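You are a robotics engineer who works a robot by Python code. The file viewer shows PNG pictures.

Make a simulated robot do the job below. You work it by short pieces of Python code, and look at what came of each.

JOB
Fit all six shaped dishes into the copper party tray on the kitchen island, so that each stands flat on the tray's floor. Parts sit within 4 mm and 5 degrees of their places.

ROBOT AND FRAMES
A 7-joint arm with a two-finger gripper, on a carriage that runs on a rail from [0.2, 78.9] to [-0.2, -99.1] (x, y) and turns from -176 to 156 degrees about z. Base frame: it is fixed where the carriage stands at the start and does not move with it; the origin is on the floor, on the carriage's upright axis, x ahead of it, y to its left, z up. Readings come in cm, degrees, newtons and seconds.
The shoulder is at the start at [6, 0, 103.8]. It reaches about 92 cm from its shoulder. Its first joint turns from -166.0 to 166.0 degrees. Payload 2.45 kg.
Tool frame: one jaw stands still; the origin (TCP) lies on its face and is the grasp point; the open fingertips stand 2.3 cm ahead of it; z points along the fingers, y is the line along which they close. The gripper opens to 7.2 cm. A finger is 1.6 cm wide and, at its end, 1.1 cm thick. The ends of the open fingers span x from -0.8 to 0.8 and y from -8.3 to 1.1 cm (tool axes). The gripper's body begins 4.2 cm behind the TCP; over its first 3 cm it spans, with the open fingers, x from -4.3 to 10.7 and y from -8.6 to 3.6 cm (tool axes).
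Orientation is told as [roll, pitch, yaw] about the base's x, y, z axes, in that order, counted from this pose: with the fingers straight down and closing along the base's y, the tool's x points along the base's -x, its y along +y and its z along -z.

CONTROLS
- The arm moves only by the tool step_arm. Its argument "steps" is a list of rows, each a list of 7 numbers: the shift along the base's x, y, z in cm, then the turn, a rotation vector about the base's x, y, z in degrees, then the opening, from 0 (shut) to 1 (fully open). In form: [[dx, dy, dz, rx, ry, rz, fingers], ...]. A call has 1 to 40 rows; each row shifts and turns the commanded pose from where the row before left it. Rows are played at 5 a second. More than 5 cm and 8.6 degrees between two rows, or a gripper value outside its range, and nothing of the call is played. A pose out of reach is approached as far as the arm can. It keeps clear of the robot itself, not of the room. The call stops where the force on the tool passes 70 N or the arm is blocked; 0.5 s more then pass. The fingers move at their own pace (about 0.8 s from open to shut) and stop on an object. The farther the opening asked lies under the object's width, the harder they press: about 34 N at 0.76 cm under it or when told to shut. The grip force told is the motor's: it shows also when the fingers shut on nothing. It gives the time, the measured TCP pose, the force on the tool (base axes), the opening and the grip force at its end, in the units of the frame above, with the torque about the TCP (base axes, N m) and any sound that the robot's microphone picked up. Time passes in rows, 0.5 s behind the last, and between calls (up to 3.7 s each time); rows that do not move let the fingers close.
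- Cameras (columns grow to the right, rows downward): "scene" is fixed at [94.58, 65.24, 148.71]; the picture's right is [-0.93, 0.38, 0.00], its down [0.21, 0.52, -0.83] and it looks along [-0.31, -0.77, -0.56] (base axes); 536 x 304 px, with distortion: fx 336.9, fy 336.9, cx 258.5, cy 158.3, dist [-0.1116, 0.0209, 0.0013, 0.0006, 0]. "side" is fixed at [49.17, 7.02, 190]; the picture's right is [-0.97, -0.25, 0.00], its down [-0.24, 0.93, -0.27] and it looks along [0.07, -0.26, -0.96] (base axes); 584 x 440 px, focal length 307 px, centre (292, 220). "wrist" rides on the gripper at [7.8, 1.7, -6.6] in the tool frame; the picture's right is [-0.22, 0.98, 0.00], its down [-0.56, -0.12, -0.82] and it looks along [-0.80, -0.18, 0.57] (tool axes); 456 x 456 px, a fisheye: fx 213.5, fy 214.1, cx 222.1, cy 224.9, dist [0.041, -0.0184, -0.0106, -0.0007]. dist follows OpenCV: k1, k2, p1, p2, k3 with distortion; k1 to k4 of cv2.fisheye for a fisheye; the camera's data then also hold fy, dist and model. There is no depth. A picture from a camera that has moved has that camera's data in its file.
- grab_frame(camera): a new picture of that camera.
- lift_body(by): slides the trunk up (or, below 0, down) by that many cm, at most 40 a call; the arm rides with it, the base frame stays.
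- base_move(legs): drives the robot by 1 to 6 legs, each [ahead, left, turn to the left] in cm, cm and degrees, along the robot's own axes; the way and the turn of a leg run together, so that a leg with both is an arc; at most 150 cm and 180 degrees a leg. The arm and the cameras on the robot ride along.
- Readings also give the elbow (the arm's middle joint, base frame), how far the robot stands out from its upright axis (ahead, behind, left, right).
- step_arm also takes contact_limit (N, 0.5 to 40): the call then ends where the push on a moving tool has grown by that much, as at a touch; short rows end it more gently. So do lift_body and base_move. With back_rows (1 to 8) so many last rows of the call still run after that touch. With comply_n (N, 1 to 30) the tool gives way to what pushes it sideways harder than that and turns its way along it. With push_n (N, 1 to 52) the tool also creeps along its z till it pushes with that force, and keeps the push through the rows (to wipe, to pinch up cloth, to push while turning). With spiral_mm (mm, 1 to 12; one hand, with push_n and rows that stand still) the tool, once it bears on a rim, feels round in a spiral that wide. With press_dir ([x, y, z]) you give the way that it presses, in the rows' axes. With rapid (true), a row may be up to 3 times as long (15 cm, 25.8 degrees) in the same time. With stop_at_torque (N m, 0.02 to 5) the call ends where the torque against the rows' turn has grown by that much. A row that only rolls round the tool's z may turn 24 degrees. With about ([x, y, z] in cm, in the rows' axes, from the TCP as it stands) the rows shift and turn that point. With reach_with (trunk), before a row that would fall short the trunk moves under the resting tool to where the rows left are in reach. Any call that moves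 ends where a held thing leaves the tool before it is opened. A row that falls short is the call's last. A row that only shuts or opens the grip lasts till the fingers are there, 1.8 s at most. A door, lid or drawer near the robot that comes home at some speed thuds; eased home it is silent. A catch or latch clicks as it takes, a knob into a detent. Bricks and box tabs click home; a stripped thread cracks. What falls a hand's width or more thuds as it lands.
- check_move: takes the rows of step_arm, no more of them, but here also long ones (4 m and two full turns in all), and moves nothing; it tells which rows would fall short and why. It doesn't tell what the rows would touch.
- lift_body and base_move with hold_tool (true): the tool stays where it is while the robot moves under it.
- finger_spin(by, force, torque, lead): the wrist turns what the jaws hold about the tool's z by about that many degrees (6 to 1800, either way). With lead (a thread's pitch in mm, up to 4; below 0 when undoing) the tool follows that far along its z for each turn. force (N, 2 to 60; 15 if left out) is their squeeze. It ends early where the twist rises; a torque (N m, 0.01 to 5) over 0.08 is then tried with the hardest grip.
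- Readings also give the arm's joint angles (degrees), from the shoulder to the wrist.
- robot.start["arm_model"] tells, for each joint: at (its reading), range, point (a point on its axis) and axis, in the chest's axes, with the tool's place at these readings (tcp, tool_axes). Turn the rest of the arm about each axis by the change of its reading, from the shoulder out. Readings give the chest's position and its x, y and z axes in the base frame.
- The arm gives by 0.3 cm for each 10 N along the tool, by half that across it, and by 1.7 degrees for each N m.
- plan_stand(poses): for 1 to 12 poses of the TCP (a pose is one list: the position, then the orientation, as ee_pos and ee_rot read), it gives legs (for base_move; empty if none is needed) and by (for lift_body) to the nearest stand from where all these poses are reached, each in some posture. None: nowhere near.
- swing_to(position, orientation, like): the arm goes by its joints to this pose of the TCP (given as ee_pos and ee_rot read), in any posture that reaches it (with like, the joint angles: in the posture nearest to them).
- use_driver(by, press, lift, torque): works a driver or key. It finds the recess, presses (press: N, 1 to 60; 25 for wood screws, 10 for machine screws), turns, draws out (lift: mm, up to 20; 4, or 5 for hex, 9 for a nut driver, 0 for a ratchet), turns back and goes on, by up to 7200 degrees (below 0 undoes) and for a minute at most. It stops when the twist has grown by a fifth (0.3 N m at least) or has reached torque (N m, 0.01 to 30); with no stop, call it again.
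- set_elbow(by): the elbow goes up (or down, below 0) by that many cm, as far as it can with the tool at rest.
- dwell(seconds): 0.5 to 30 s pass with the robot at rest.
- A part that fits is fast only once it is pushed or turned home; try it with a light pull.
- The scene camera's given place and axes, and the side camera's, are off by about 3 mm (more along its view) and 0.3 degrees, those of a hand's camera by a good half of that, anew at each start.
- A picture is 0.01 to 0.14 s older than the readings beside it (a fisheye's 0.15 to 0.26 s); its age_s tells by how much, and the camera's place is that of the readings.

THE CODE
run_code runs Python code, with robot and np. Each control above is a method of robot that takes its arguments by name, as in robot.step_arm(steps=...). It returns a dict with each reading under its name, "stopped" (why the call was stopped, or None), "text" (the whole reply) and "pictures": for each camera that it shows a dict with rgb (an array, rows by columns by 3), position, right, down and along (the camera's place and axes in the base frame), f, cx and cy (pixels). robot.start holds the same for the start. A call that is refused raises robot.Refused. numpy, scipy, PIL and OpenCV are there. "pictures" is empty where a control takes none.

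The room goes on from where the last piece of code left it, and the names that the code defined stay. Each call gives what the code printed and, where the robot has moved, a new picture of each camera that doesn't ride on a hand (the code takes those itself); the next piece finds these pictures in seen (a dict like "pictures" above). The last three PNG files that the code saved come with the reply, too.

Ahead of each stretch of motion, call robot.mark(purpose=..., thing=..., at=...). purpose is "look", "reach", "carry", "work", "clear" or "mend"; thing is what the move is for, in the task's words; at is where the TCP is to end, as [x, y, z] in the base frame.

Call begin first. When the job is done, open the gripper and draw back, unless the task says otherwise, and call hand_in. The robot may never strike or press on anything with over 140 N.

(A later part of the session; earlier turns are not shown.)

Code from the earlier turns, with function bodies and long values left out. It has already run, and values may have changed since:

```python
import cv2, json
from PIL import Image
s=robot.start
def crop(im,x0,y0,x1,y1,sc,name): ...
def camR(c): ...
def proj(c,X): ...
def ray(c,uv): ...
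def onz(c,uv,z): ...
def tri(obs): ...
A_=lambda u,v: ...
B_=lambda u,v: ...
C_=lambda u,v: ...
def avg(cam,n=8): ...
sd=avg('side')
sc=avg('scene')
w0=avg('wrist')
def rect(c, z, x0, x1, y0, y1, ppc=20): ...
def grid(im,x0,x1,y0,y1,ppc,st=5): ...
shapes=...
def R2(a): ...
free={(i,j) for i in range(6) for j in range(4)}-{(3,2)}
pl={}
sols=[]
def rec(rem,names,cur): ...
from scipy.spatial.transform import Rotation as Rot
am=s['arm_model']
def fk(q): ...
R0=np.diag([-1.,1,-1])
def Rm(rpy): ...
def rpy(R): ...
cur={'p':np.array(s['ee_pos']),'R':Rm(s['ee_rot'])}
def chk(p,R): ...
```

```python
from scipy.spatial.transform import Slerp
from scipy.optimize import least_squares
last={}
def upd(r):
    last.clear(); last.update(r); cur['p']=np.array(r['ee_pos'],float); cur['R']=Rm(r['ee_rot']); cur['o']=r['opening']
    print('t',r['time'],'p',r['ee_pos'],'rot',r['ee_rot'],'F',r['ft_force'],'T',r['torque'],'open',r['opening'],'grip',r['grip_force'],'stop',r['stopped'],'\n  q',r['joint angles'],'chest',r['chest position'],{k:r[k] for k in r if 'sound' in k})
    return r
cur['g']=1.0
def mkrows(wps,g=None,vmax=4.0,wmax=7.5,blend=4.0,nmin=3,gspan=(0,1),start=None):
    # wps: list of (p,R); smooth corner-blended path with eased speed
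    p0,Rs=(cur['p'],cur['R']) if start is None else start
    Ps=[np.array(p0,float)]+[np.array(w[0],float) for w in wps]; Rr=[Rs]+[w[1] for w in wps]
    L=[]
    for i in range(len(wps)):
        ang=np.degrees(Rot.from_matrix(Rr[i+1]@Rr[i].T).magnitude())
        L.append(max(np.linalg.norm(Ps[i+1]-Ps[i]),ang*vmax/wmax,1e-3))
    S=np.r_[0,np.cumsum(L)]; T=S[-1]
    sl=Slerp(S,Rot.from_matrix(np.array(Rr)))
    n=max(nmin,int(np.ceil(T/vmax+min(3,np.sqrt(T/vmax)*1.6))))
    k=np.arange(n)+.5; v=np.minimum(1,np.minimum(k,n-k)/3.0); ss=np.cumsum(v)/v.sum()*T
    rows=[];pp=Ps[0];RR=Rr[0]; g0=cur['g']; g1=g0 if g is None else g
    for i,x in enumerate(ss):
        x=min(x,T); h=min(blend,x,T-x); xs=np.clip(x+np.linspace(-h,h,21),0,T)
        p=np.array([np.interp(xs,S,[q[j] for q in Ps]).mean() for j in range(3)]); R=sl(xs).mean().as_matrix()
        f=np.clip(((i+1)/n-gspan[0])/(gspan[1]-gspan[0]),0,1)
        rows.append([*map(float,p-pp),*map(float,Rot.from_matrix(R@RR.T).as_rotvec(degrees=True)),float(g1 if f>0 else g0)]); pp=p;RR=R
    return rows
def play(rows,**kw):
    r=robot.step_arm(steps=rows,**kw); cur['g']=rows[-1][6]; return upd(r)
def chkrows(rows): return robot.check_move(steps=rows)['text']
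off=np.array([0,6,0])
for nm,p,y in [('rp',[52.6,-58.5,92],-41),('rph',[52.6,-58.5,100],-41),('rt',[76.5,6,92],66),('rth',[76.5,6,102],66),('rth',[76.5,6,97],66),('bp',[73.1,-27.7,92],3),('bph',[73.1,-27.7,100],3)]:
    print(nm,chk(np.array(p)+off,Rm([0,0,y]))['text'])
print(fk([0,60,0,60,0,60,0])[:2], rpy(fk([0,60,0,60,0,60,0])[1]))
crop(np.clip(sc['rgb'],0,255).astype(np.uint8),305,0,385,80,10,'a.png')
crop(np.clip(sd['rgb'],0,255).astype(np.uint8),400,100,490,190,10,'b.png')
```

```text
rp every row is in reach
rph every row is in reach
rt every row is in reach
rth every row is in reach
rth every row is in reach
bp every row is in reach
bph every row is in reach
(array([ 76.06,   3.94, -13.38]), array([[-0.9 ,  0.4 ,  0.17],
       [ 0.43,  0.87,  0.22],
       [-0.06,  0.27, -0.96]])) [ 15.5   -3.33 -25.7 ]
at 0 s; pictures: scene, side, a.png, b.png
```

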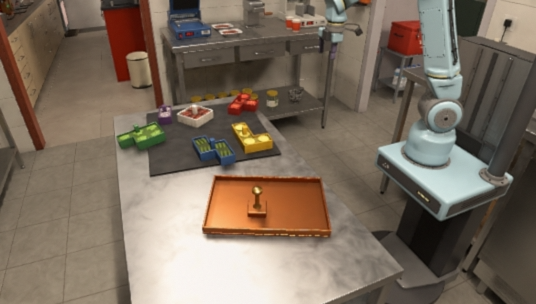

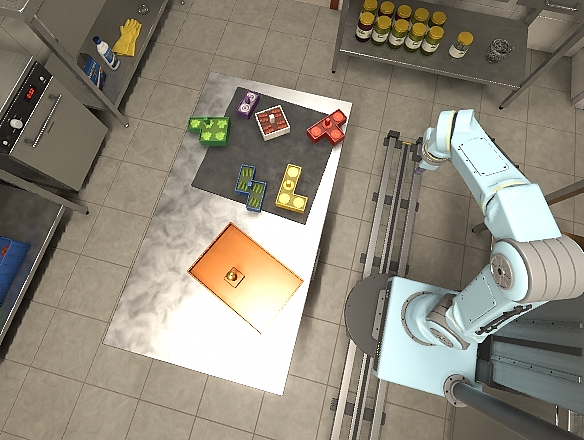

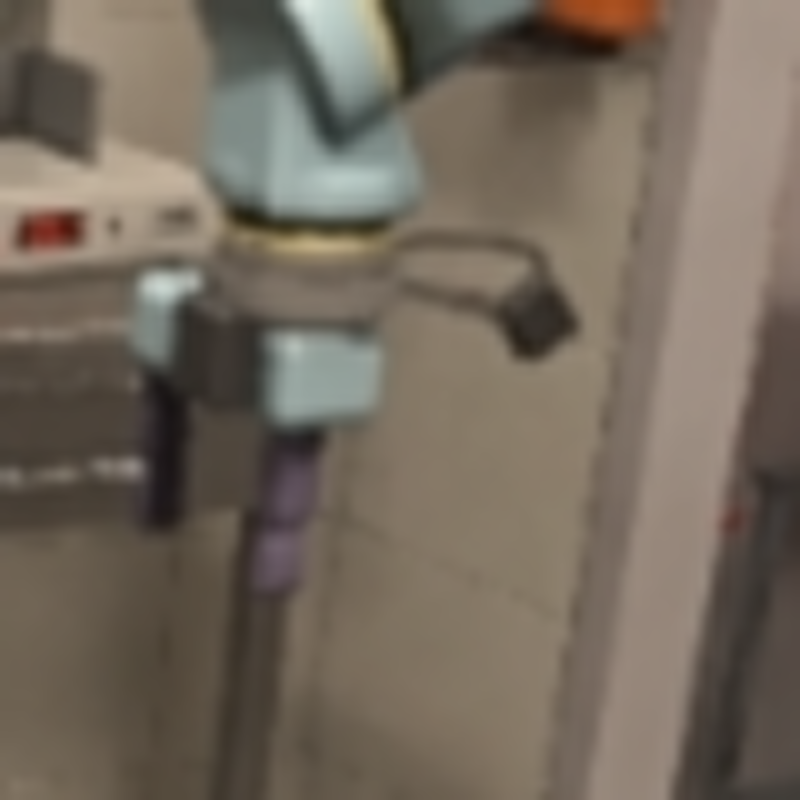

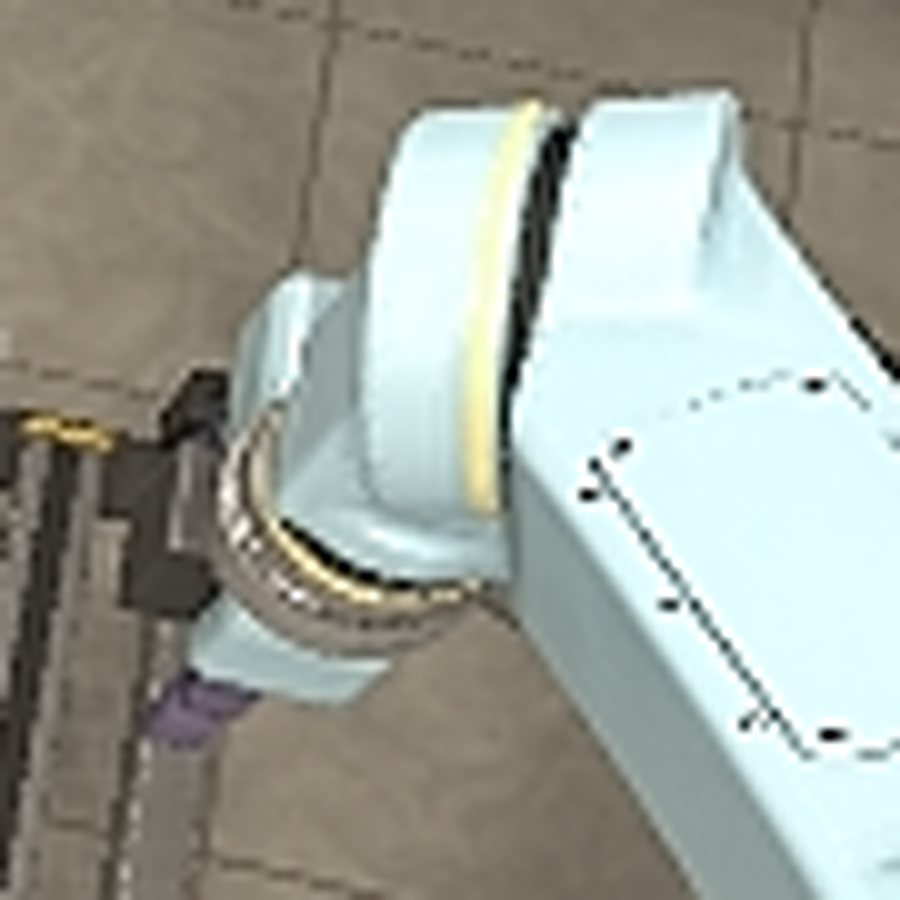

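```python
def tcp_for(knob,R,dy=0.65,dz=0.0):
    # knob point lies dy from the fixed jaw (toward -y tool) and dz ahead of the TCP
    return np.array(knob,float)+R[:,1]*dy-R[:,2]*dz
Ry=Rm([0,0,-2.5]); hov=tcp_for([60.5,-31.4,98.0],Ry,1.1)
robot.mark(purpose='reach',thing='yellow dish',at=[float(x) for x in tcp_for([60.5,-31.4,92.0],Ry)])
upd(robot.base_move(legs=[[0,-6,0]]))
rows=mkrows([(hov+[-3,0,4],Ry),(hov,Ry)],g=0.45)
print(len(rows),chkrows(rows))
play(rows)
views={}
def snap(name,n=6):
    c=avg('wrist',n); c['tp']=cur['p'].copy(); c['tR']=cur['R'].copy(); c['open']=cur['o']; views[name]=c; return c
def show(c,name='a.png',sc=2.4):
    Image.fromarray(cv2.resize(np.clip(c['rgb'],0,255).astype(np.uint8),None,fx=sc,fy=sc,interpolation=cv2.INTER_CUBIC)).save(name)
w0['tp']=np.array(s['ee_pos']);w0['tR']=Rm(s['ee_rot']);views['start']=w0
c=snap('y_hov');show(c)
Image.fromarray(grid(rect(c,89.4,50,70,-43,-21,45),50,70,-43,-21,45,1)).save('b.png')
```

```text
t 1.3 p [24.09, -42.69, 113.24] rot [0.0, 0.0, 0.0] F [0.7, -0.4, 0.2] T [0.0, -0.01, 0.01] open 7.21 grip 0.1 stop None 
  q [30.2, 12.1, -39.3, 108.2, -12.0, 73.8, -93.5] chest [-0.07, -6.01, 103.82] {}
14 every row is in reach
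t 4.5 p [60.72, -30.46, 98.04] rot [-0.1, 0.2, -2.4] F [0.5, -0.5, 0.2] T [-0.01, 0.0, 0.03] open 3.21 grip 0.1 stop None 
  q [9.2, 46.0, -26.1, 79.4, 2.0, 70.0, -56.1] chest [-0.06, -6.06, 103.78] {}
at 5 s; pictures: scene, side, a.png, b.png
```

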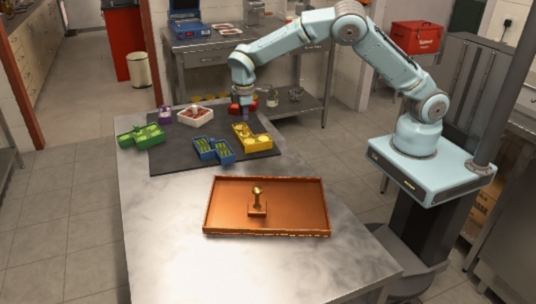

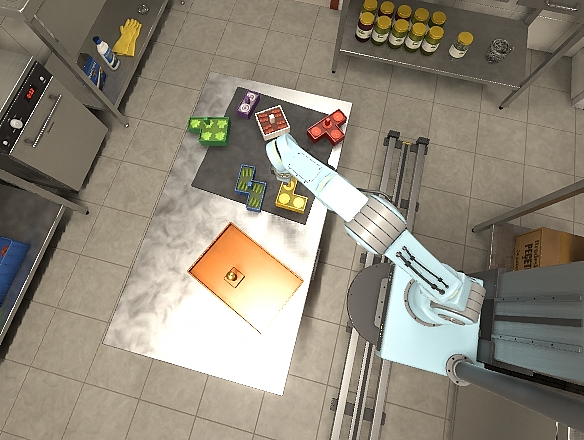

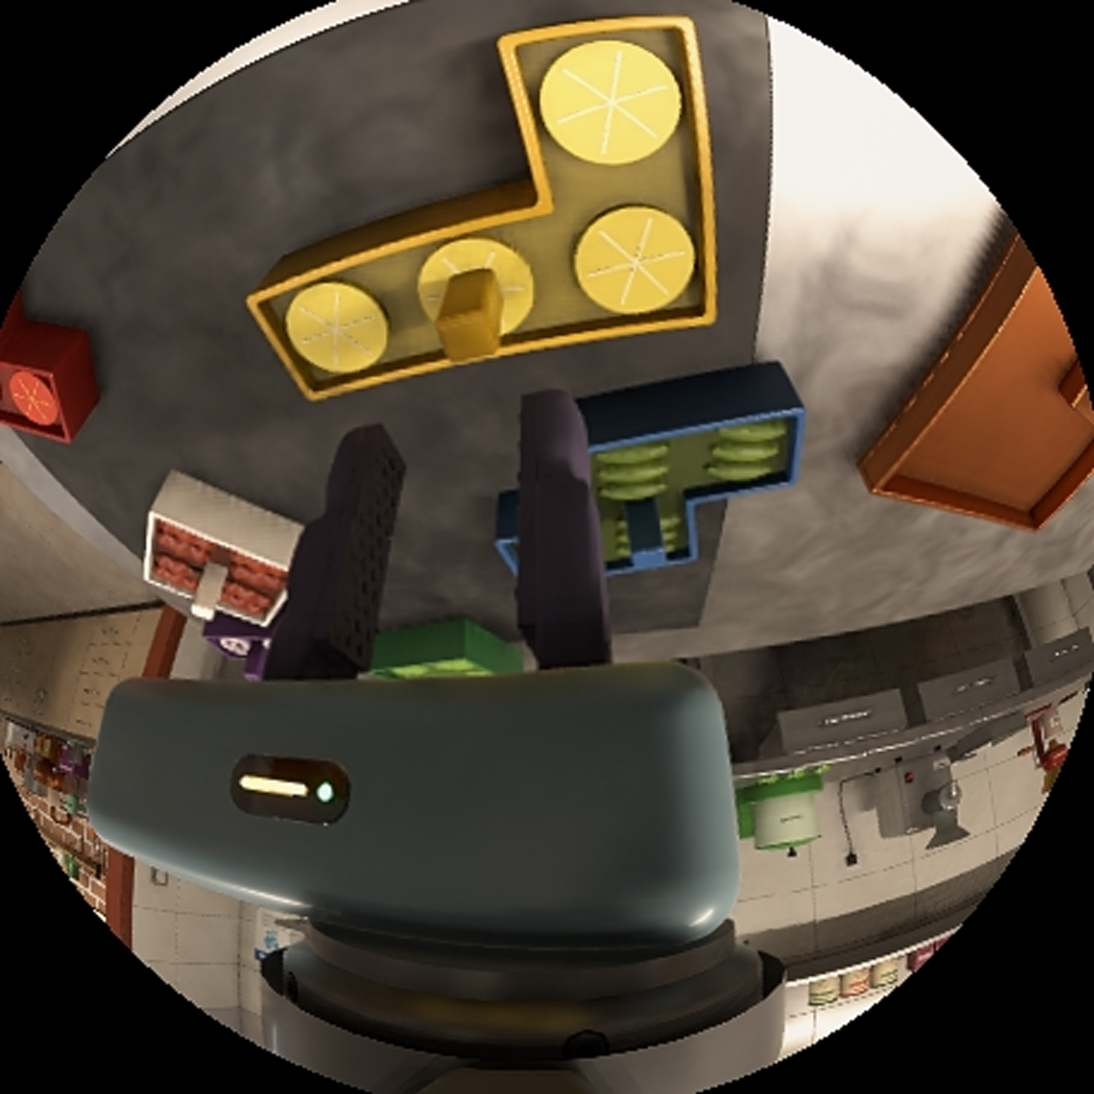

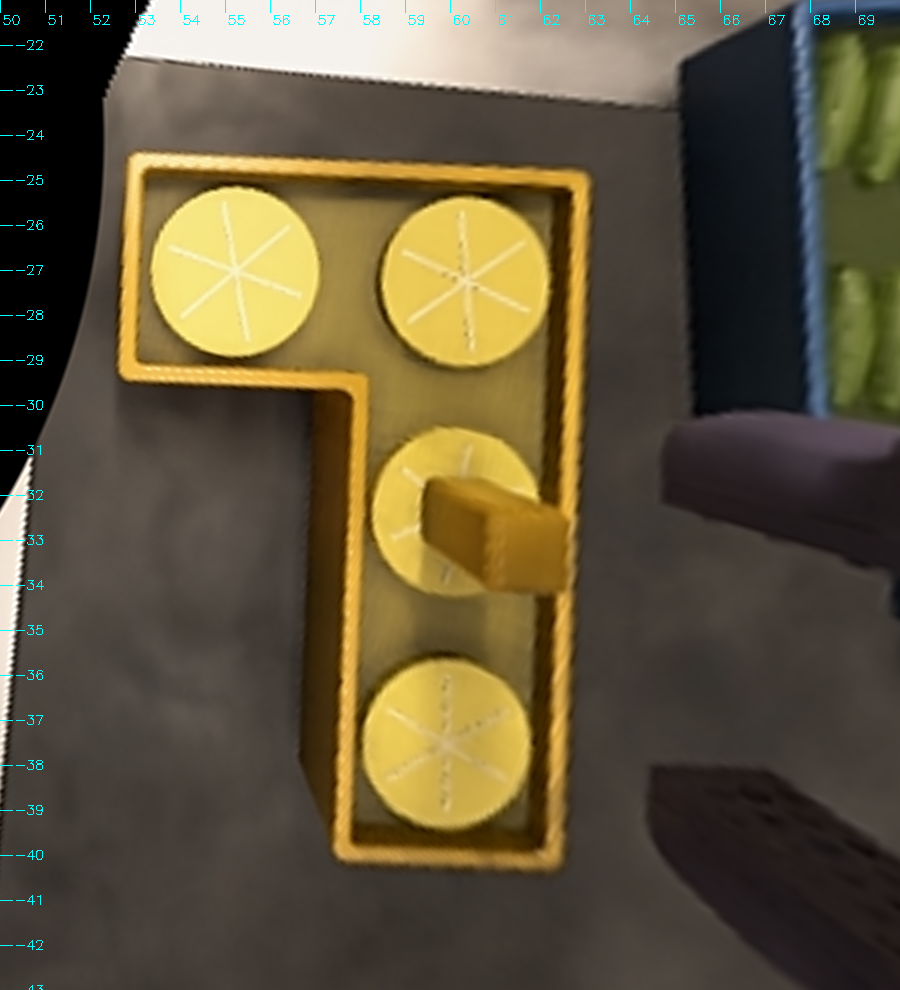

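```python
from scipy.ndimage import map_coordinates
def outline(cells):
    E=set()
    for x,y in cells:
        q=[(x-.5,y-.5),(x+.5,y-.5),(x+.5,y+.5),(x-.5,y+.5)]
        for a,b in zip(q,q[1:]+q[:1]):
            if (b,a) in E:E.remove((b,a))
            else:E.add((a,b))
    nx=dict(E);v=[min(nx)]
    while nx[v[-1]]!=v[0]:v.append(nx[v[-1]])
    v=np.array(v,float);out=[];ins=[]
    for i in range(len(v)):
        d0=v[i]-v[i-1];d1=v[(i+1)%len(v)]-v[i]
        if abs(d0[0]*d1[1]-d0[1]*d1[0])>.5: out.append(v[i]);ins.append(np.array([-d0[1],d0[0]])+np.array([-d1[1],d1[0]]))
    return np.array(out),np.array(ins)   # CCW corners, inward offsets
OL={n:outline(c_) for n,c_ in shapes.items()}
G=dict(c=5.2,g=0.2,t=0.33,H=3.3,k=1.35,K=3.0, # K: knob top above rim
       TL=31.4,TW=21.0,tt=0.4,TH=1.9,TO=2.3,bw=4.9,bh=2.0,
       dx=0.,dy=0.,dz=0.,rx=0.,ry=0.,rz=0.,du=0.,dv=0.)
def camc(c,G):
    if 'tp' not in c: return c
    d=dict(c);R=camR(c); Rt=c['tR']
    d['position']=c['position']+Rt@np.array([G['dx'],G['dy'],G['dz']])
    R=Rot.from_rotvec(np.radians([G['rx'],G['ry'],G['rz']])).as_matrix()@R
    d['right'],d['down'],d['along']=R; d['cx']=c['cx']+G['du']; d['cy']=c['cy']+G['dv']; return d
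def poseRT(G,key,c=None):
    # pose: x,y,z(rim top),yaw,tilt a,tilt b ; keys starting with 'h' are in the levelled hand frame of view c
    x,y,z,yw,ta,tb=[G[key+'.'+k] for k in 'xyzwab']
    R=Rot.from_euler('xyz',[ta,tb,yw],degrees=True).as_matrix(); T=np.array([x,y,z])
    if key.startswith('h_'):
        F=c['tR']@HF[key].T; return F@R,c['tp']+F@T
    return R,T
HF={}
def setpose(key,x,y,z,w,a=0.,b=0.):
    for k,v in zip('xyzwab',(x,y,z,w,a,b)):G[key+'.'+k]=float(v)
def getpose(key): return np.array([G[key+'.'+k] for k in 'xyzwab'])
def kind(key): return key.split('_')[-1]
def segs(G,kd):
    # rows: A,B,outward normal (2d),type
    S=[]
    def ring(V,z,sg,ty):
        for i in range(len(V)):
            a,b=V[i],V[(i+1)%len(V)];d=(b-a)/np.linalg.norm(b-a)
            S.append((np.r_[a,z],np.r_[b,z],sg*np.array([d[1],-d[0],0]),ty))
    sq=np.array([[-.5,-.5],[.5,-.5],[.5,.5],[-.5,.5]])
    if kd=='tray':
        ring(sq*[G['TL']+2*G['tt'],G['TW']+2*G['tt']],0,1,'ro'); ring(sq*[G['TL'],G['TW']],0,-1,'ri')
        ring(sq*[G['TL'],G['TW']],-G['TH'],-1,'fl')
        bc=np.array([.5,.5])*G['c']
        ring(sq*G['bw']+bc,-G['TH']+G['bh'],1,'bt'); ring(sq*G['bw']+bc,-G['TH'],1,'bb')
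    else:
        V,I=OL[kd]
        ring(V*G['c']+I*G['g']/2,0,1,'ro'); ring(V*G['c']+I*(G['g']/2+G['t']),0,-1,'ri'); ring(V*G['c']+I*G['g']/2,-G['H'],1,'bo')
        ring(sq*G['k'],G['K'],1,'kt')
        for q in sq: S.append((np.r_[q*G['k'],0],np.r_[q*G['k'],G['K']],np.r_[q*1.414,0],'kv'))
    return S
def boxes(G,kd):
    if kd=='tray':
        L,W,t,h=G['TL']/2,G['TW']/2,G['tt'],G['TH'];b=G['c']/2;w=G['bw']/2
        return [([-L-t,-W-t,-h],[L+t,-W,0]),([-L-t,W,-h],[L+t,W+t,0]),([-L-t,-W,-h],[-L,W,0]),([L,-W,-h],[L+t,W,0]),([b-w,b-w,-h],[b+w,b+w,G['bh']-h]),([b-.7,b-.7,0],[b+.7,b+.7,5]),([b-1.5,b-1.5,4.1],[b+1.5,b+1.5,7.1])]
    h=(G['c']-G['g'])/2;k=G['k']/2;cs=np.array(shapes[kd])*G['c'];B=[([-k,-k,0],[k,k,G['K']])]
    for a in cs:
        for b in cs:
            if np.linalg.norm(a-b)<G['c']*1.01 and tuple(a)<tuple(b): B.append((np.r_[np.minimum(a,b)-h,-G['H']],np.r_[np.maximum(a,b)+h,0]))
    return B
def hit(o,X,lo,hi,m=0.):
    d=X-o;d=np.where(abs(d)<1e-9,1e-9,d);t0=(np.array(lo)-m-o)/d;t1=(np.array(hi)+m-o)/d
    a=np.minimum(t0,t1).max(1);b=np.maximum(t0,t1).min(1); return (a<b)&(b>0)&(a<1)
def visible(G,c,X,key,keys):
    o=c['position'];ok=np.ones(len(X),bool)
    for k2 in keys:
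        R,T=poseRT(G,k2,c);ol=(o-T)@R;Xl=(X-T)@R
        for lo,hi in boxes(G,kind(k2)): ok&=~hit(ol,Xl,lo,hi,-0.04 if k2==key else 0.12)
    if 'tp' in c:
        ol=(o-c['tp'])@c['tR'];Xl=(X-c['tp'])@c['tR'];op=c['open']
        for lo,hi in [([-.9,-.05,-1],[.9,1.3,2.4]),([-1.1,-.05,-4.3],[1.1,1.7,.2]),([-.9,-op-1.3,-1],[.9,-op+.05,2.4]),([-1.1,-op-1.7,-4.3],[1.1,-op+.05,.2]),([-4.3,-8.6,-20],[2.6,3.6,-4.0])]: ok&=~hit(ol,Xl,lo,hi,0.12)
        uv=proj(c,X);ok&=np.hypot(uv[:,0]-c['cx'],uv[:,1]-c['cy'])<222
    uv=proj(c,X);h,w=c['rgb'].shape[:2];ok&=(uv[:,0]>4)&(uv[:,0]<w-5)&(uv[:,1]>4)&(uv[:,1]<h-5)
    return ok
def samp(im,uv):
    return np.stack([map_coordinates(im[...,k],[uv[...,1],uv[...,0]],order=1,mode='nearest') for k in range(3)],-1)
def measure(G,vn,key,keys,w=3.,types=None,step=.35,thr=5):
    c=camc(views[vn],G);R,T=poseRT(G,key,c);S=segs(G,kind(key));out=[];ol=(c['position']-T)@R
    for i,(a,b,n,ty) in enumerate(S):
        if types and ty not in types: continue
        if ty in('bo','fl','bb') and (ol-a)@n<1.0: continue
        if ty=='kv' and np.sign(ol[0]-a[0])*np.sign(a[0])==np.sign(ol[1]-a[1])*np.sign(a[1]): continue
        L=np.linalg.norm(b-a);e=min(.45,L*.25);f=np.arange(e,L-e+1e-6,step)/L
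        X=(a+f[:,None]*(b-a))@R.T+T; ok=visible(G,c,X,key,keys)
        if not ok.any():continue
        f=f[ok];X=X[ok];uv=proj(c,X);tg=proj(c,X+R@(b-a)/L*.05)-uv;tg/=np.linalg.norm(tg,axis=1,keepdims=True)
        nn=np.stack([tg[:,1],-tg[:,0]],1);dn=((proj(c,X+R@n*.1)-uv)*nn).sum(1)*10;nn*=np.sign(dn)[:,None];ppc=abs(dn)
        xs=np.arange(-w-1,w+1.01,.25)
        pr=np.mean([samp(c['rgb'],uv[:,None]+xs[None,:,None]*nn[:,None]+t_*tg[:,None]) for t_ in(-1.5,-.5,.5,1.5)],0)
        gr=pr[:,4:]-pr[:,:-4];x2=xs[2:-2];mag=np.linalg.norm(gr,axis=2)
        if ty in('ro','ri'):
            tw=(G['tt'] if kind(key)=='tray' else G['t'])
            rc=samp(c['rgb'],uv-nn*(ppc*tw/2)[:,None]); ds=np.linalg.norm(pr-rc[:,None],axis=2); mag=mag*((ds[:,4:]-ds[:,:-4])>0)
        sco=mag*np.exp(-.5*(x2/w)**2)
        for j in range(len(f)):
            if ty in('ro','ri') and ppc[j]*tw<1.3: continue
            m=int(np.argmax(sco[j]))
            if m<2 or m>len(x2)-3 or mag[j,m]<thr:continue
            lo=m;hi=m
            while lo>0 and mag[j,lo-1]>.6*mag[j,m] and m-lo<5:lo-=1
            while hi<len(x2)-1 and mag[j,hi+1]>.6*mag[j,m] and hi-m<5:hi+=1
            ww=mag[j,lo:hi+1]-.55*mag[j,m];x=(ww*x2[lo:hi+1]).sum()/ww.sum()
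            out.append((i,f[j],*(uv[j]+x*nn[j]),*nn[j],min(1,mag[j,m]/20)))
    return np.array(out).reshape(-1,7)
def resid(G,vn,key,M):
    c=camc(views[vn],G);R,T=poseRT(G,key,c);S=segs(G,kind(key));A=np.array([q[0] for q in S]);B=np.array([q[1] for q in S]);i=M[:,0].astype(int)
    X=(A[i]+M[:,1:2]*(B[i]-A[i]))@R.T+T
    return ((proj(c,X)-M[:,2:4])*M[:,4:6]).sum(1)
scn={}   # view -> keys present
def fit(obs,free,ws=(4,2.5,1.5),prior={},types=None,verbose=True,G=G):
    for w in ws:
        Ms=[(vn,k,measure(G,vn,k,scn[vn],w,types)) for vn,k in obs];Ms=[m for m in Ms if len(m[2])]
        def f(x):
            H=dict(G);H.update(zip(free,x))
            r=np.concatenate([resid(H,vn,k,M)*M[:,6] for vn,k,M in Ms]); sc_=max(.3,w/5)
            r=np.sign(r)*sc_*np.sqrt(np.log1p((r/sc_)**2))
            return np.r_[r,[(H[k]-m)/sg for k,(m,sg) in prior.items()]]
        o=least_squares(f,[G[k] for k in free],diff_step=None,x_scale=1.,max_nfev=25);G.update(zip(free,map(float,o.x)))
    if verbose:
        try: sg=np.sqrt(np.diag(np.linalg.inv(o.jac.T@o.jac)))*.6
        except: sg=np.zeros(len(free))
        print(' '.join('%s=%.3f(%.3f)'%(k,G[k],e) for k,e in zip(free,sg)))
        print(' '.join('%s/%s n%d med%.2f'%(vn,k,len(M),np.median(abs(resid(G,vn,k,M)))) for vn,k,M in Ms))
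    return Ms
def overlay(vn,name,keys=None,Ms=None,sc=3,box=None,G=G):
    c=camc(views[vn],G);im=cv2.resize(np.clip(c['rgb'],0,255).astype(np.uint8),None,fx=sc,fy=sc,interpolation=cv2.INTER_CUBIC)
    for key in keys or scn[vn]:
        R,T=poseRT(G,key,c)
        for a,b,n,ty in segs(G,kind(key)):
            X=(a+np.linspace(0,1,int(np.linalg.norm(b-a)*6)+2)[:,None]*(b-a))@R.T+T
            X=X[visible(G,c,X,key,scn[vn])]
            for u,v in (proj(c,X)+.5)*sc-.5: cv2.circle(im,(int(round(u*16)),int(round(v*16))),12,(0,255,255),-1,cv2.LINE_AA,4)
    if box: im=im[box[1]*sc:box[3]*sc,box[0]*sc:box[2]*sc]
    Image.fromarray(im).save(name)
def PP(key,s_='xyzw'): return [key+'.'+k for k in s_]
setpose('m_yellow',60.25,-32.45,89.4,-2.5);setpose('m_blue',72.85,-28.6,89.4,3);setpose('m_white',72.5,-55.9,89.4,35);setpose('m_red',52.3,-59.4,89.4,49);setpose('m_purple',83.6,-61.3,89.4,-7);setpose('m_green',95.6,-49.2,89.2,16)
setpose('tray',66.1,1.2,88.0,-24)
allm=['m_'+n for n in shapes]+['tray'];scn['start']=scn['y_hov']=allm
fit([('y_hov','m_yellow')],PP('m_yellow','xyw')+['c','g','t','H','k','K'])
overlay('y_hov','a.png',sc=3,box=(0,0,456,300));overlay('start','b.png',sc=4,box=(110,150,440,290))
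```

```text
m_yellow.x=60.263(0.005) m_yellow.y=-32.458(0.008) m_yellow.w=-2.377(0.056) c=5.235(0.007) g=0.187(0.015) t=0.333(0.007) H=3.378(0.056) k=1.414(0.030) K=2.802(0.060)
y_hov/m_yellow n301 med0.10
Traceback (most recent call last):
  File "code9", line 146, in <module>
    overlay('y_hov','a.png',sc=3,box=(0,0,456,300));overlay('start','b.png',sc=4,box=(110,150,440,290))
                                                    ~~~~~~~^^^^^^^^^^^^^^^^^^^^^^^^^^^^^^^^^^^^^^^^^^^^
  File "code9", line 137, in overlay
    X=X[visible(G,c,X,key,scn[vn])]
        ~~~~~~~^^^^^^^^^^^^^^^^^^^
  File "code9", line 76, in visible
    ol=(o-c['tp'])@c['tR'];Xl=(X-c['tp'])@c['tR'];op=c['open']
                                                     ~^^^^^^^^
KeyError: 'open'
at 5 s; pictures: a.png
```

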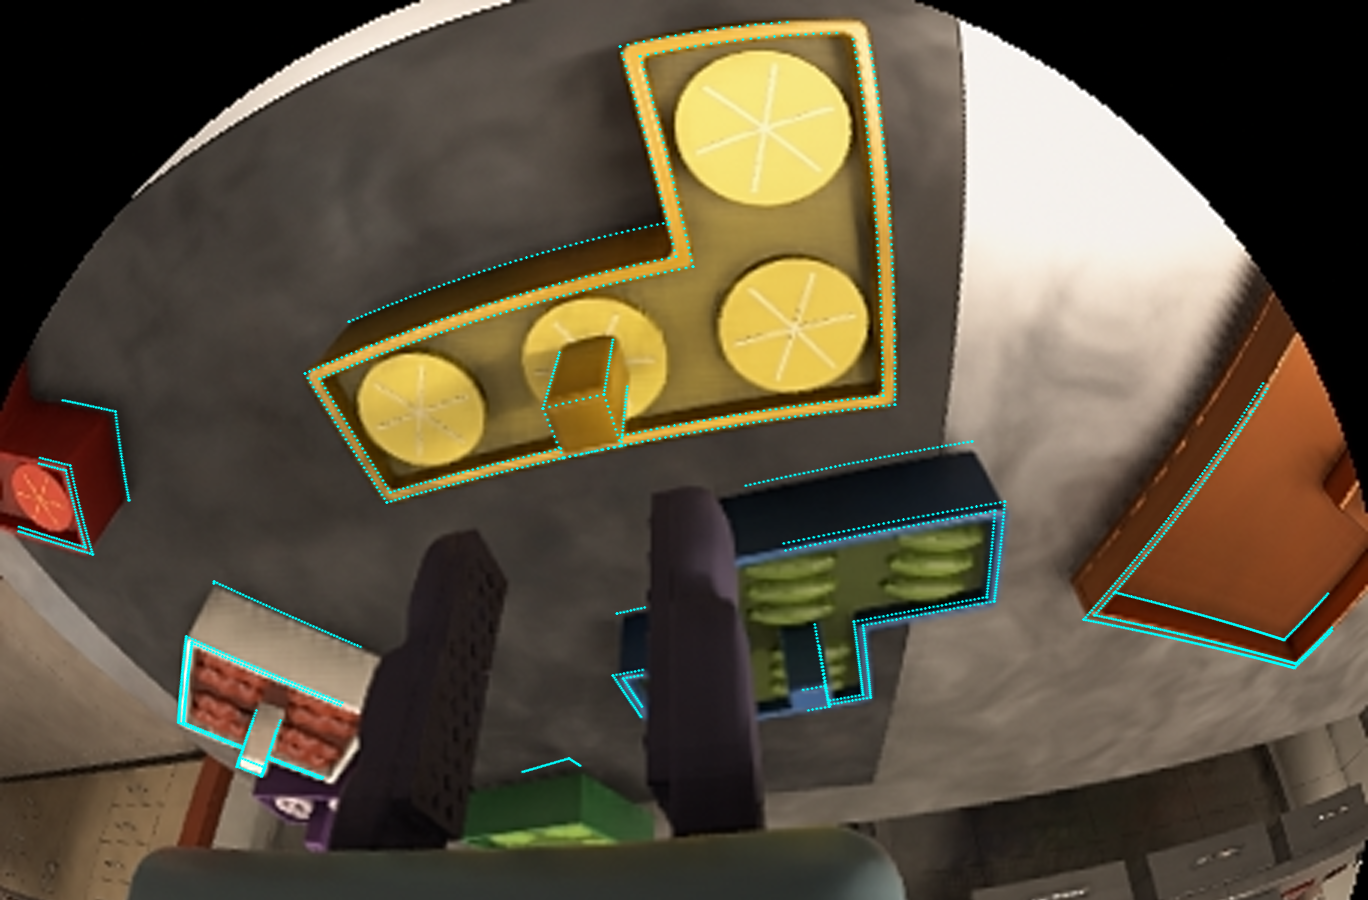

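```python
w0['open']=7.2;G['H']=3.1
for n in ['blue','white','red']:
    fit([('y_hov','m_'+n),('start','m_'+n)],PP('m_'+n),ws=(3,2,1.5))
fit([('y_hov','m_yellow'),('start','m_yellow')],PP('m_yellow')+['c','g','t','H','k','K'],ws=(2,1.5,1.5))
fit([('y_hov','tray'),('start','tray')],PP('tray')+['TH'],ws=(3,2,1.5))
overlay('y_hov','a.png',sc=3,box=(0,0,456,300));overlay('start','b.png',sc=4,box=(110,150,440,290))
# finger faces vs nominal
c=views['y_hov'];im=cv2.resize(np.clip(c['rgb']*2,0,255).astype(np.uint8),None,fx=6,fy=6,interpolation=cv2.INTER_CUBIC)
for y in (0,-c['open']):
    for a,b in [([.8,y,2.3],[-.8,y,2.3]),([.8,y,2.3],[.8,y,-2]),([-.8,y,2.3],[-.8,y,-2])]:
        X=(np.array(a)+np.linspace(0,1,15)[:,None]*(np.array(b)-a))@c['tR'].T+c['tp']
        for u,v in (proj(c,X)+.5)*6-.5: cv2.circle(im,(int(u),int(v)),2,(0,255,255),-1)
Image.fromarray(im[150*6:290*6,100*6:270*6]).save('c.png')
```

```text
m_blue.x=72.967(0.031) m_blue.y=-28.484(0.013) m_blue.z=89.371(0.033) m_blue.w=2.268(0.235)
y_hov/m_blue n175 med0.37 start/m_blue n23 med0.78
m_white.x=72.723(0.041) m_white.y=-56.238(0.064) m_white.z=89.025(0.043) m_white.w=35.637(0.389)
y_hov/m_white n99 med0.17 start/m_white n48 med0.13
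m_red.x=52.208(0.038) m_red.y=-59.744(0.040) m_red.z=89.284(0.037) m_red.w=50.463(0.312)
y_hov/m_red n71 med0.39 start/m_red n143 med0.25
m_yellow.x=60.298(0.026) m_yellow.y=-32.483(0.016) m_yellow.z=89.324(0.056) m_yellow.w=-2.402(0.056) c=5.262(0.020) g=0.188(0.014) t=0.334(0.007) H=3.367(0.045) k=1.465(0.033) K=2.531(0.050)
y_hov/m_yellow n305 med0.10 start/m_yellow n107 med0.40
tray.x=66.296(0.083) tray.y=1.518(0.064) tray.z=87.780(0.063) tray.w=-24.286(0.114) TH=1.940(0.028)
y_hov/tray n258 med0.27 start/tray n247 med0.17
at 5 s; pictures: a.png, b.png, c.png
```

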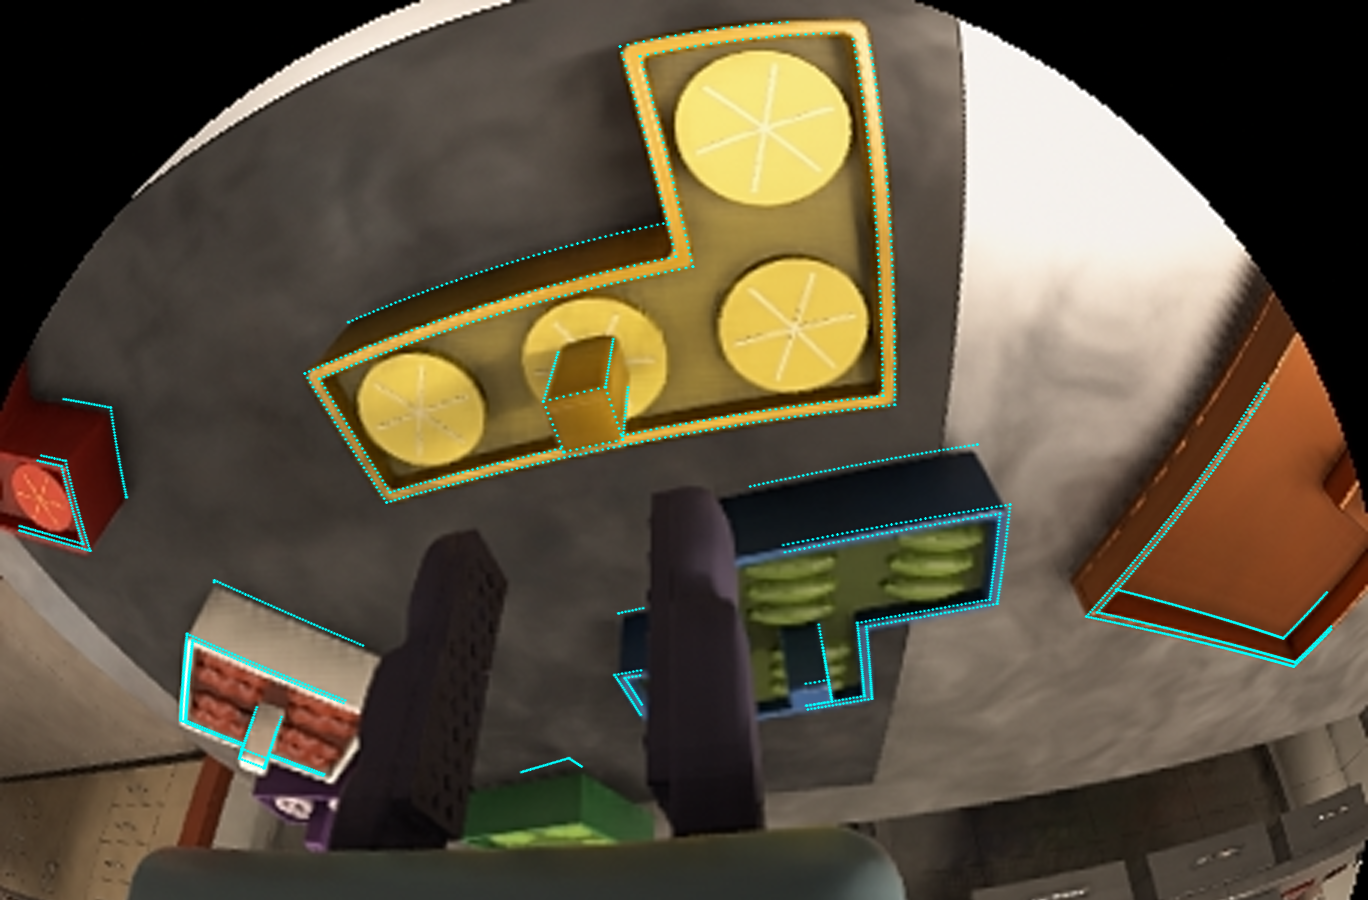

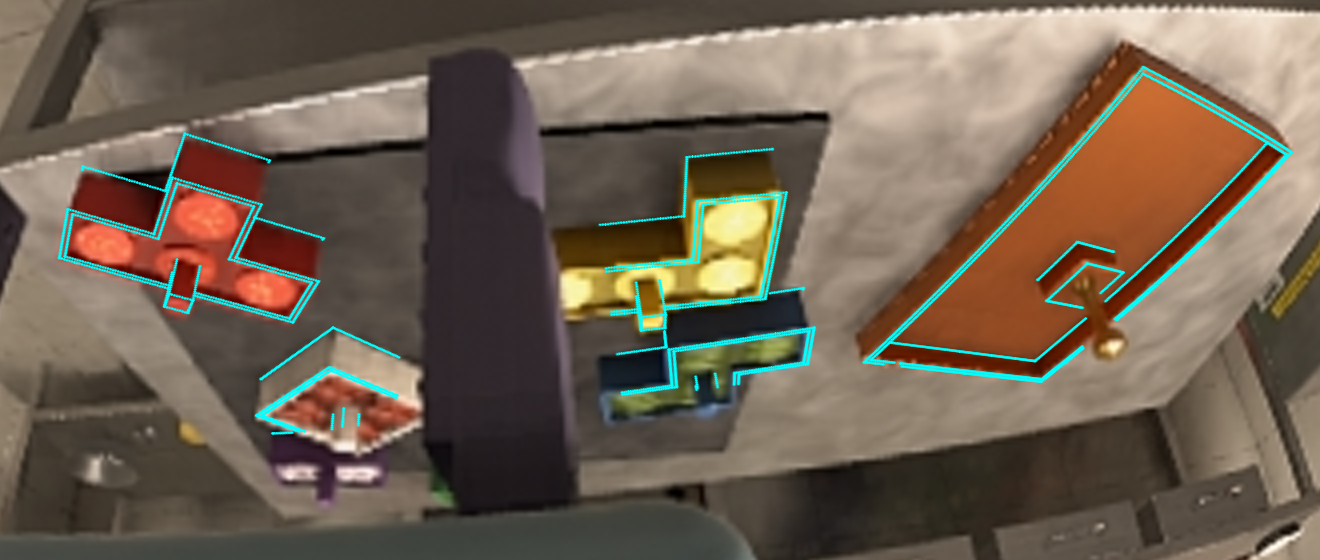

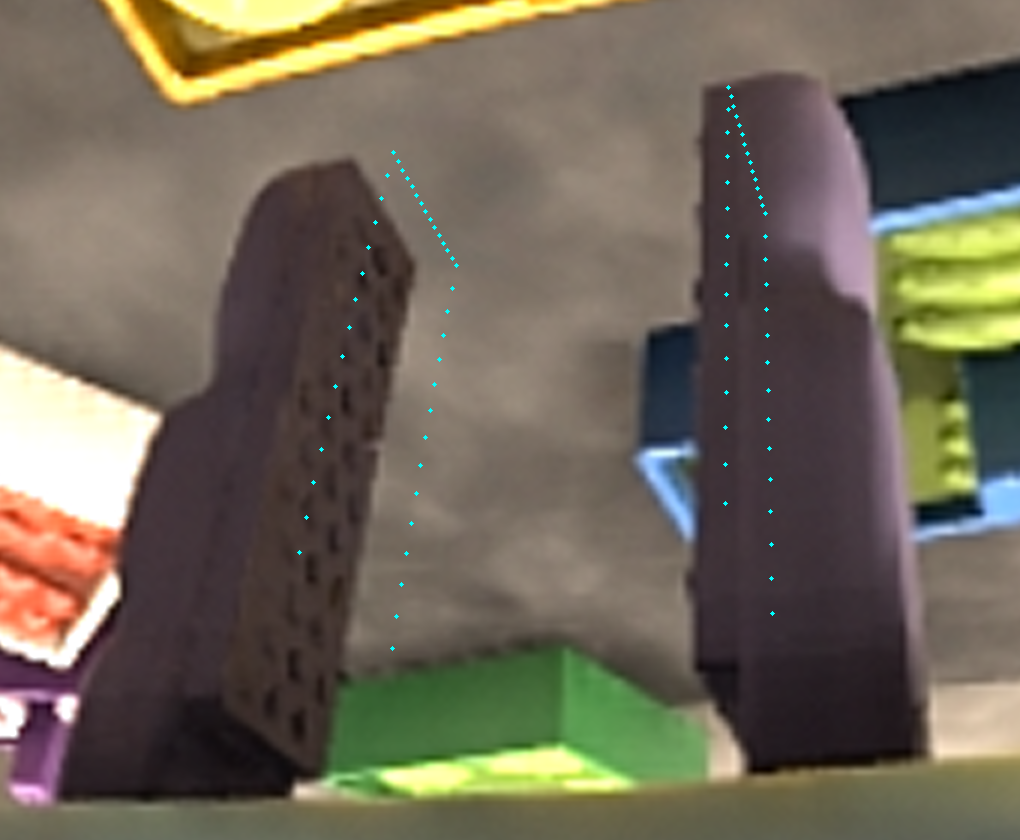

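```python
c=views['start'];im=cv2.resize(np.clip(c['rgb']*2.2,0,255).astype(np.uint8),None,fx=5,fy=5,interpolation=cv2.INTER_CUBIC)
Image.fromarray(im[150*5:300*5,40*5:270*5]).save('a.png')
c=views['y_hov'];im=cv2.resize(np.clip(c['rgb']*2.6,0,255).astype(np.uint8),None,fx=6,fy=6,interpolation=cv2.INTER_CUBIC)
Image.fromarray(im[150*6:290*6,100*6:270*6]).save('b.png')
for vn in views:
    c=views[vn];print(vn,(c['position']-c['tp'])@c['tR'],np.round(camR(c)@c['tR'],4).tolist())
```

```text
start [ 7.76  1.79 -6.53] [[-0.219, 0.9757, 0.0007], [-0.5588, -0.1248, -0.8199], [-0.7999, -0.18, 0.5725]]
y_hov [ 7.76  1.63 -6.59] [[-0.218, 0.9759, 0.0011], [-0.5596, -0.1241, -0.8194], [-0.7996, -0.1793, 0.5732]]
at 5 s; pictures: a.png, b.png
```

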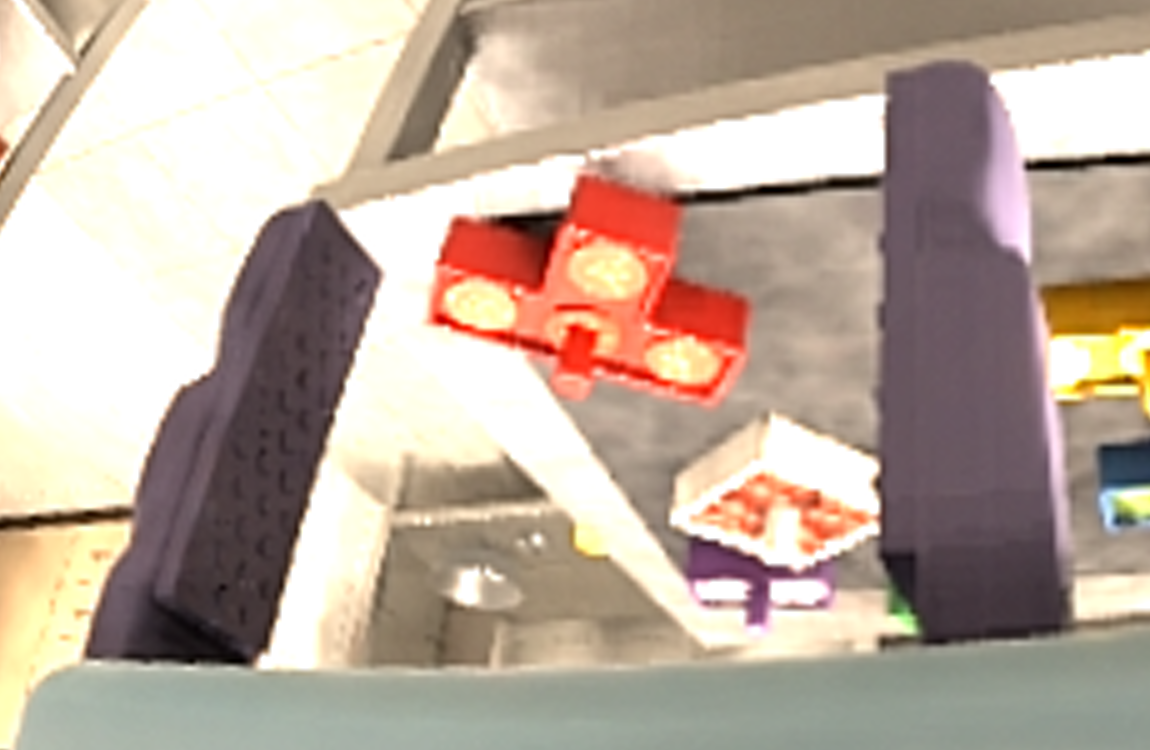

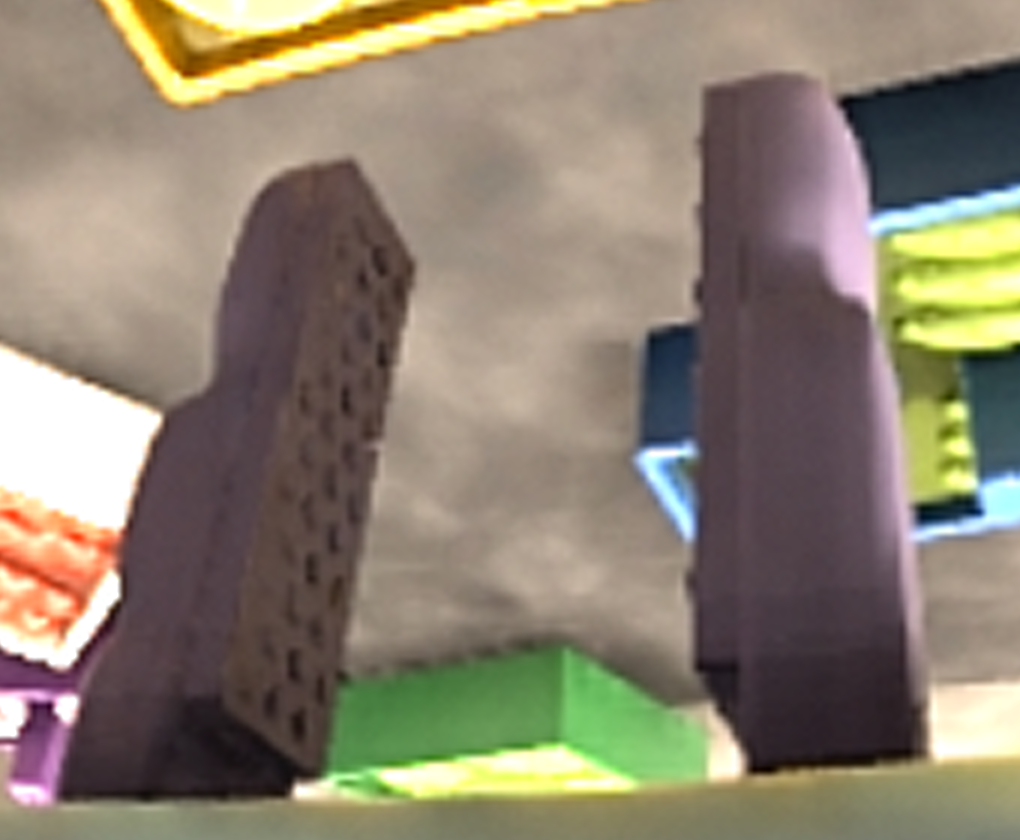

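```python
Rt0=np.array(am['tool_axes']).T;u_,_,v_=np.linalg.svd(Rt0);Rt0=u_@v_
MR=camR(w0)@Rt0; MP=(w0['position']-(np.array(am['tcp'])+[0,0,103.83]))@Rt0;print(MP)
def toolof(c):
    R=camR(c).T@MR; return c['position']-R@MP,R
for vn,c in views.items():
    p,R=toolof(c);print(vn,p,c['tp'],rpy(R));c['tp'],c['tR']=p,R
print('commanded',hov)
def snap(name,n=6,keys=None):
    c=avg('wrist',n); c['tp'],c['tR']=toolof(c); c['open']=cur['o']; views[name]=c; cur['p'],cur['R']=c['tp'].copy(),c['tR'].copy()
    if keys is not None: scn[name]=list(keys)
    print(name,'tcp',c['tp'],rpy(c['tR'])); return c
cur['p'],cur['R']=views['y_hov']['tp'].copy(),views['y_hov']['tR'].copy()
fa=lambda u,v:np.array([40+(u+.5)/5-.5,150+(v+.5)/5-.5]);fb=lambda u,v:np.array([100+(u+.5)/6-.5,150+(v+.5)/6-.5])
ob=[('start',7.2,1,1,fa(323,198)),('start',7.2,-1,1,fa(384,272)),('start',7.2,1,0,fa(168,602)),('start',7.2,-1,0,fa(263,658)),
('y_hov',3.24,1,1,fb(353,157)),('y_hov',3.24,-1,1,fb(416,267)),('y_hov',3.24,1,0,fb(222,699)),('y_hov',3.24,-1,0,fb(326,772)),('y_hov',None,1,1,fb(704,88)),('y_hov',None,1,0,fb(696,665))]
def f(x):
    H=dict(G);H.update(dx=x[0],dy=x[1],dz=x[2],rx=x[7],ry=x[8],rz=x[9]);r=[]
    for vn,op,sx,tip,uv in ob:
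        c=camc(views[vn],H);y=x[5] if op is None else -op-x[5]
        r+=list((proj(c,c['tp']+c['tR']@[sx*x[3],y,x[6] if tip else x[4]])[0]-uv)/.5)
    return np.r_[r,x[:3]/.2,(x[3]-.8)/.05,(x[6]-2.3)/.05,x[5]/.1,x[7:]/.2]
o=least_squares(f,[0,0,0,.8,-2.5,0,2.3,0,0,0]);print(o.x,o.fun,np.sqrt(np.diag(np.linalg.inv(o.jac.T@o.jac))))
```

```text
[ 7.79  1.7  -6.59]
start [ 24.16 -36.85 113.26] [ 24.13 -36.94 113.32] [-0.03 -0.02  0.01]
y_hov [ 60.74 -30.53  98.03] [ 60.72 -30.46  98.04] [-0.15  0.23 -2.34]
commanded [ 60.55 -30.3   98.  ]
[-0.34  0.06  0.21  0.74 -3.06  0.04  2.29 -0.13 -0.23 -0.04] [-0.86  0.7  -0.28  0.69  1.57 -1.85  1.01 -1.27  0.2  -0.06 -0.05 -1.09 -0.14  0.73 -0.72  2.68  0.38 -0.81 -0.41 -0.21 -1.68  0.32  1.06 -1.22 -0.27  0.37
 -0.63 -1.17 -0.22] [0.06 0.03 0.08 0.01 0.06 0.02 0.05 0.17 0.17 0.12]
at 5 s; pictures: none, as the robot has not moved
```

```python
G.update(dx=-.15,dy=.06,dz=.1,K=2.85,k=1.4)
fit([('y_hov','m_yellow'),('start','m_yellow')],PP('m_yellow')+['c','g','t','H'],ws=(2,1.5))
x,y,z,w=getpose('m_yellow')[:4];Ry=Rm([0,0,w])
rows=mkrows([(tcp_for([x,y,95.0],Ry,1.35),Ry),(tcp_for([x,y,92.0],Ry,0.85),Ry)],vmax=2,blend=1)
print(np.array(rows))
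play(rows,contact_limit=6)
c=snap('y_low',keys=allm);print('aim',tcp_for([x,y,92.0],Ry,0.85))
fit([('y_hov','m_yellow'),('y_low','m_yellow')],PP('m_yellow')+['c','g','t','H','k','K'],ws=(5,3,1.5,1.5))
overlay('y_low','a.png',sc=3,box=(0,0,456,300))
```

```text
m_yellow.x=60.452(0.026) m_yellow.y=-32.427(0.016) m_yellow.z=89.220(0.055) m_yellow.w=-2.394(0.055) c=5.261(0.020) g=0.185(0.014) t=0.334(0.007) H=3.367(0.044)
y_hov/m_yellow n307 med0.11 start/m_yellow n108 med0.43
[[-0.03 -0.06 -0.33  0.02 -0.03 -0.01  0.45]
 [-0.08 -0.18 -1.    0.05 -0.08 -0.02  0.45]
 [-0.11 -0.3  -1.67  0.06 -0.11 -0.03  0.45]
 [-0.03 -0.28 -1.68  0.01 -0.02 -0.01  0.45]
 [-0.01 -0.17 -1.01  0.    0.    0.    0.45]
 [-0.   -0.06 -0.34  0.    0.    0.    0.45]]
t 7.6 p [60.39, -31.27, 92.1] rot [0.2, -0.4, -2.4] F [0.3, 0.2, 0.7] T [-0.01, 0.03, -0.01] open 3.21 grip 0.0 stop None 
  q [10.4, 50.6, -25.4, 82.2, 8.5, 61.6, -57.1] chest [-0.07, -6.06, 103.84] {}
y_low tcp [ 60.45 -31.28  91.99] [ 0.25 -0.38 -2.38]
aim [ 60.49 -31.58  92.  ]
m_yellow.x=60.401(0.028) m_yellow.y=-32.402(0.017) m_yellow.z=89.327(0.057) m_yellow.w=-2.388(0.055) c=5.227(0.022) g=0.188(0.014) t=0.333(0.007) H=3.368(0.045) k=1.456(0.024) K=2.519(0.040)
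y_hov/m_yellow n301 med0.10 y_low/m_yellow n65 med0.67
at 8 s; pictures: scene, side, a.png
```

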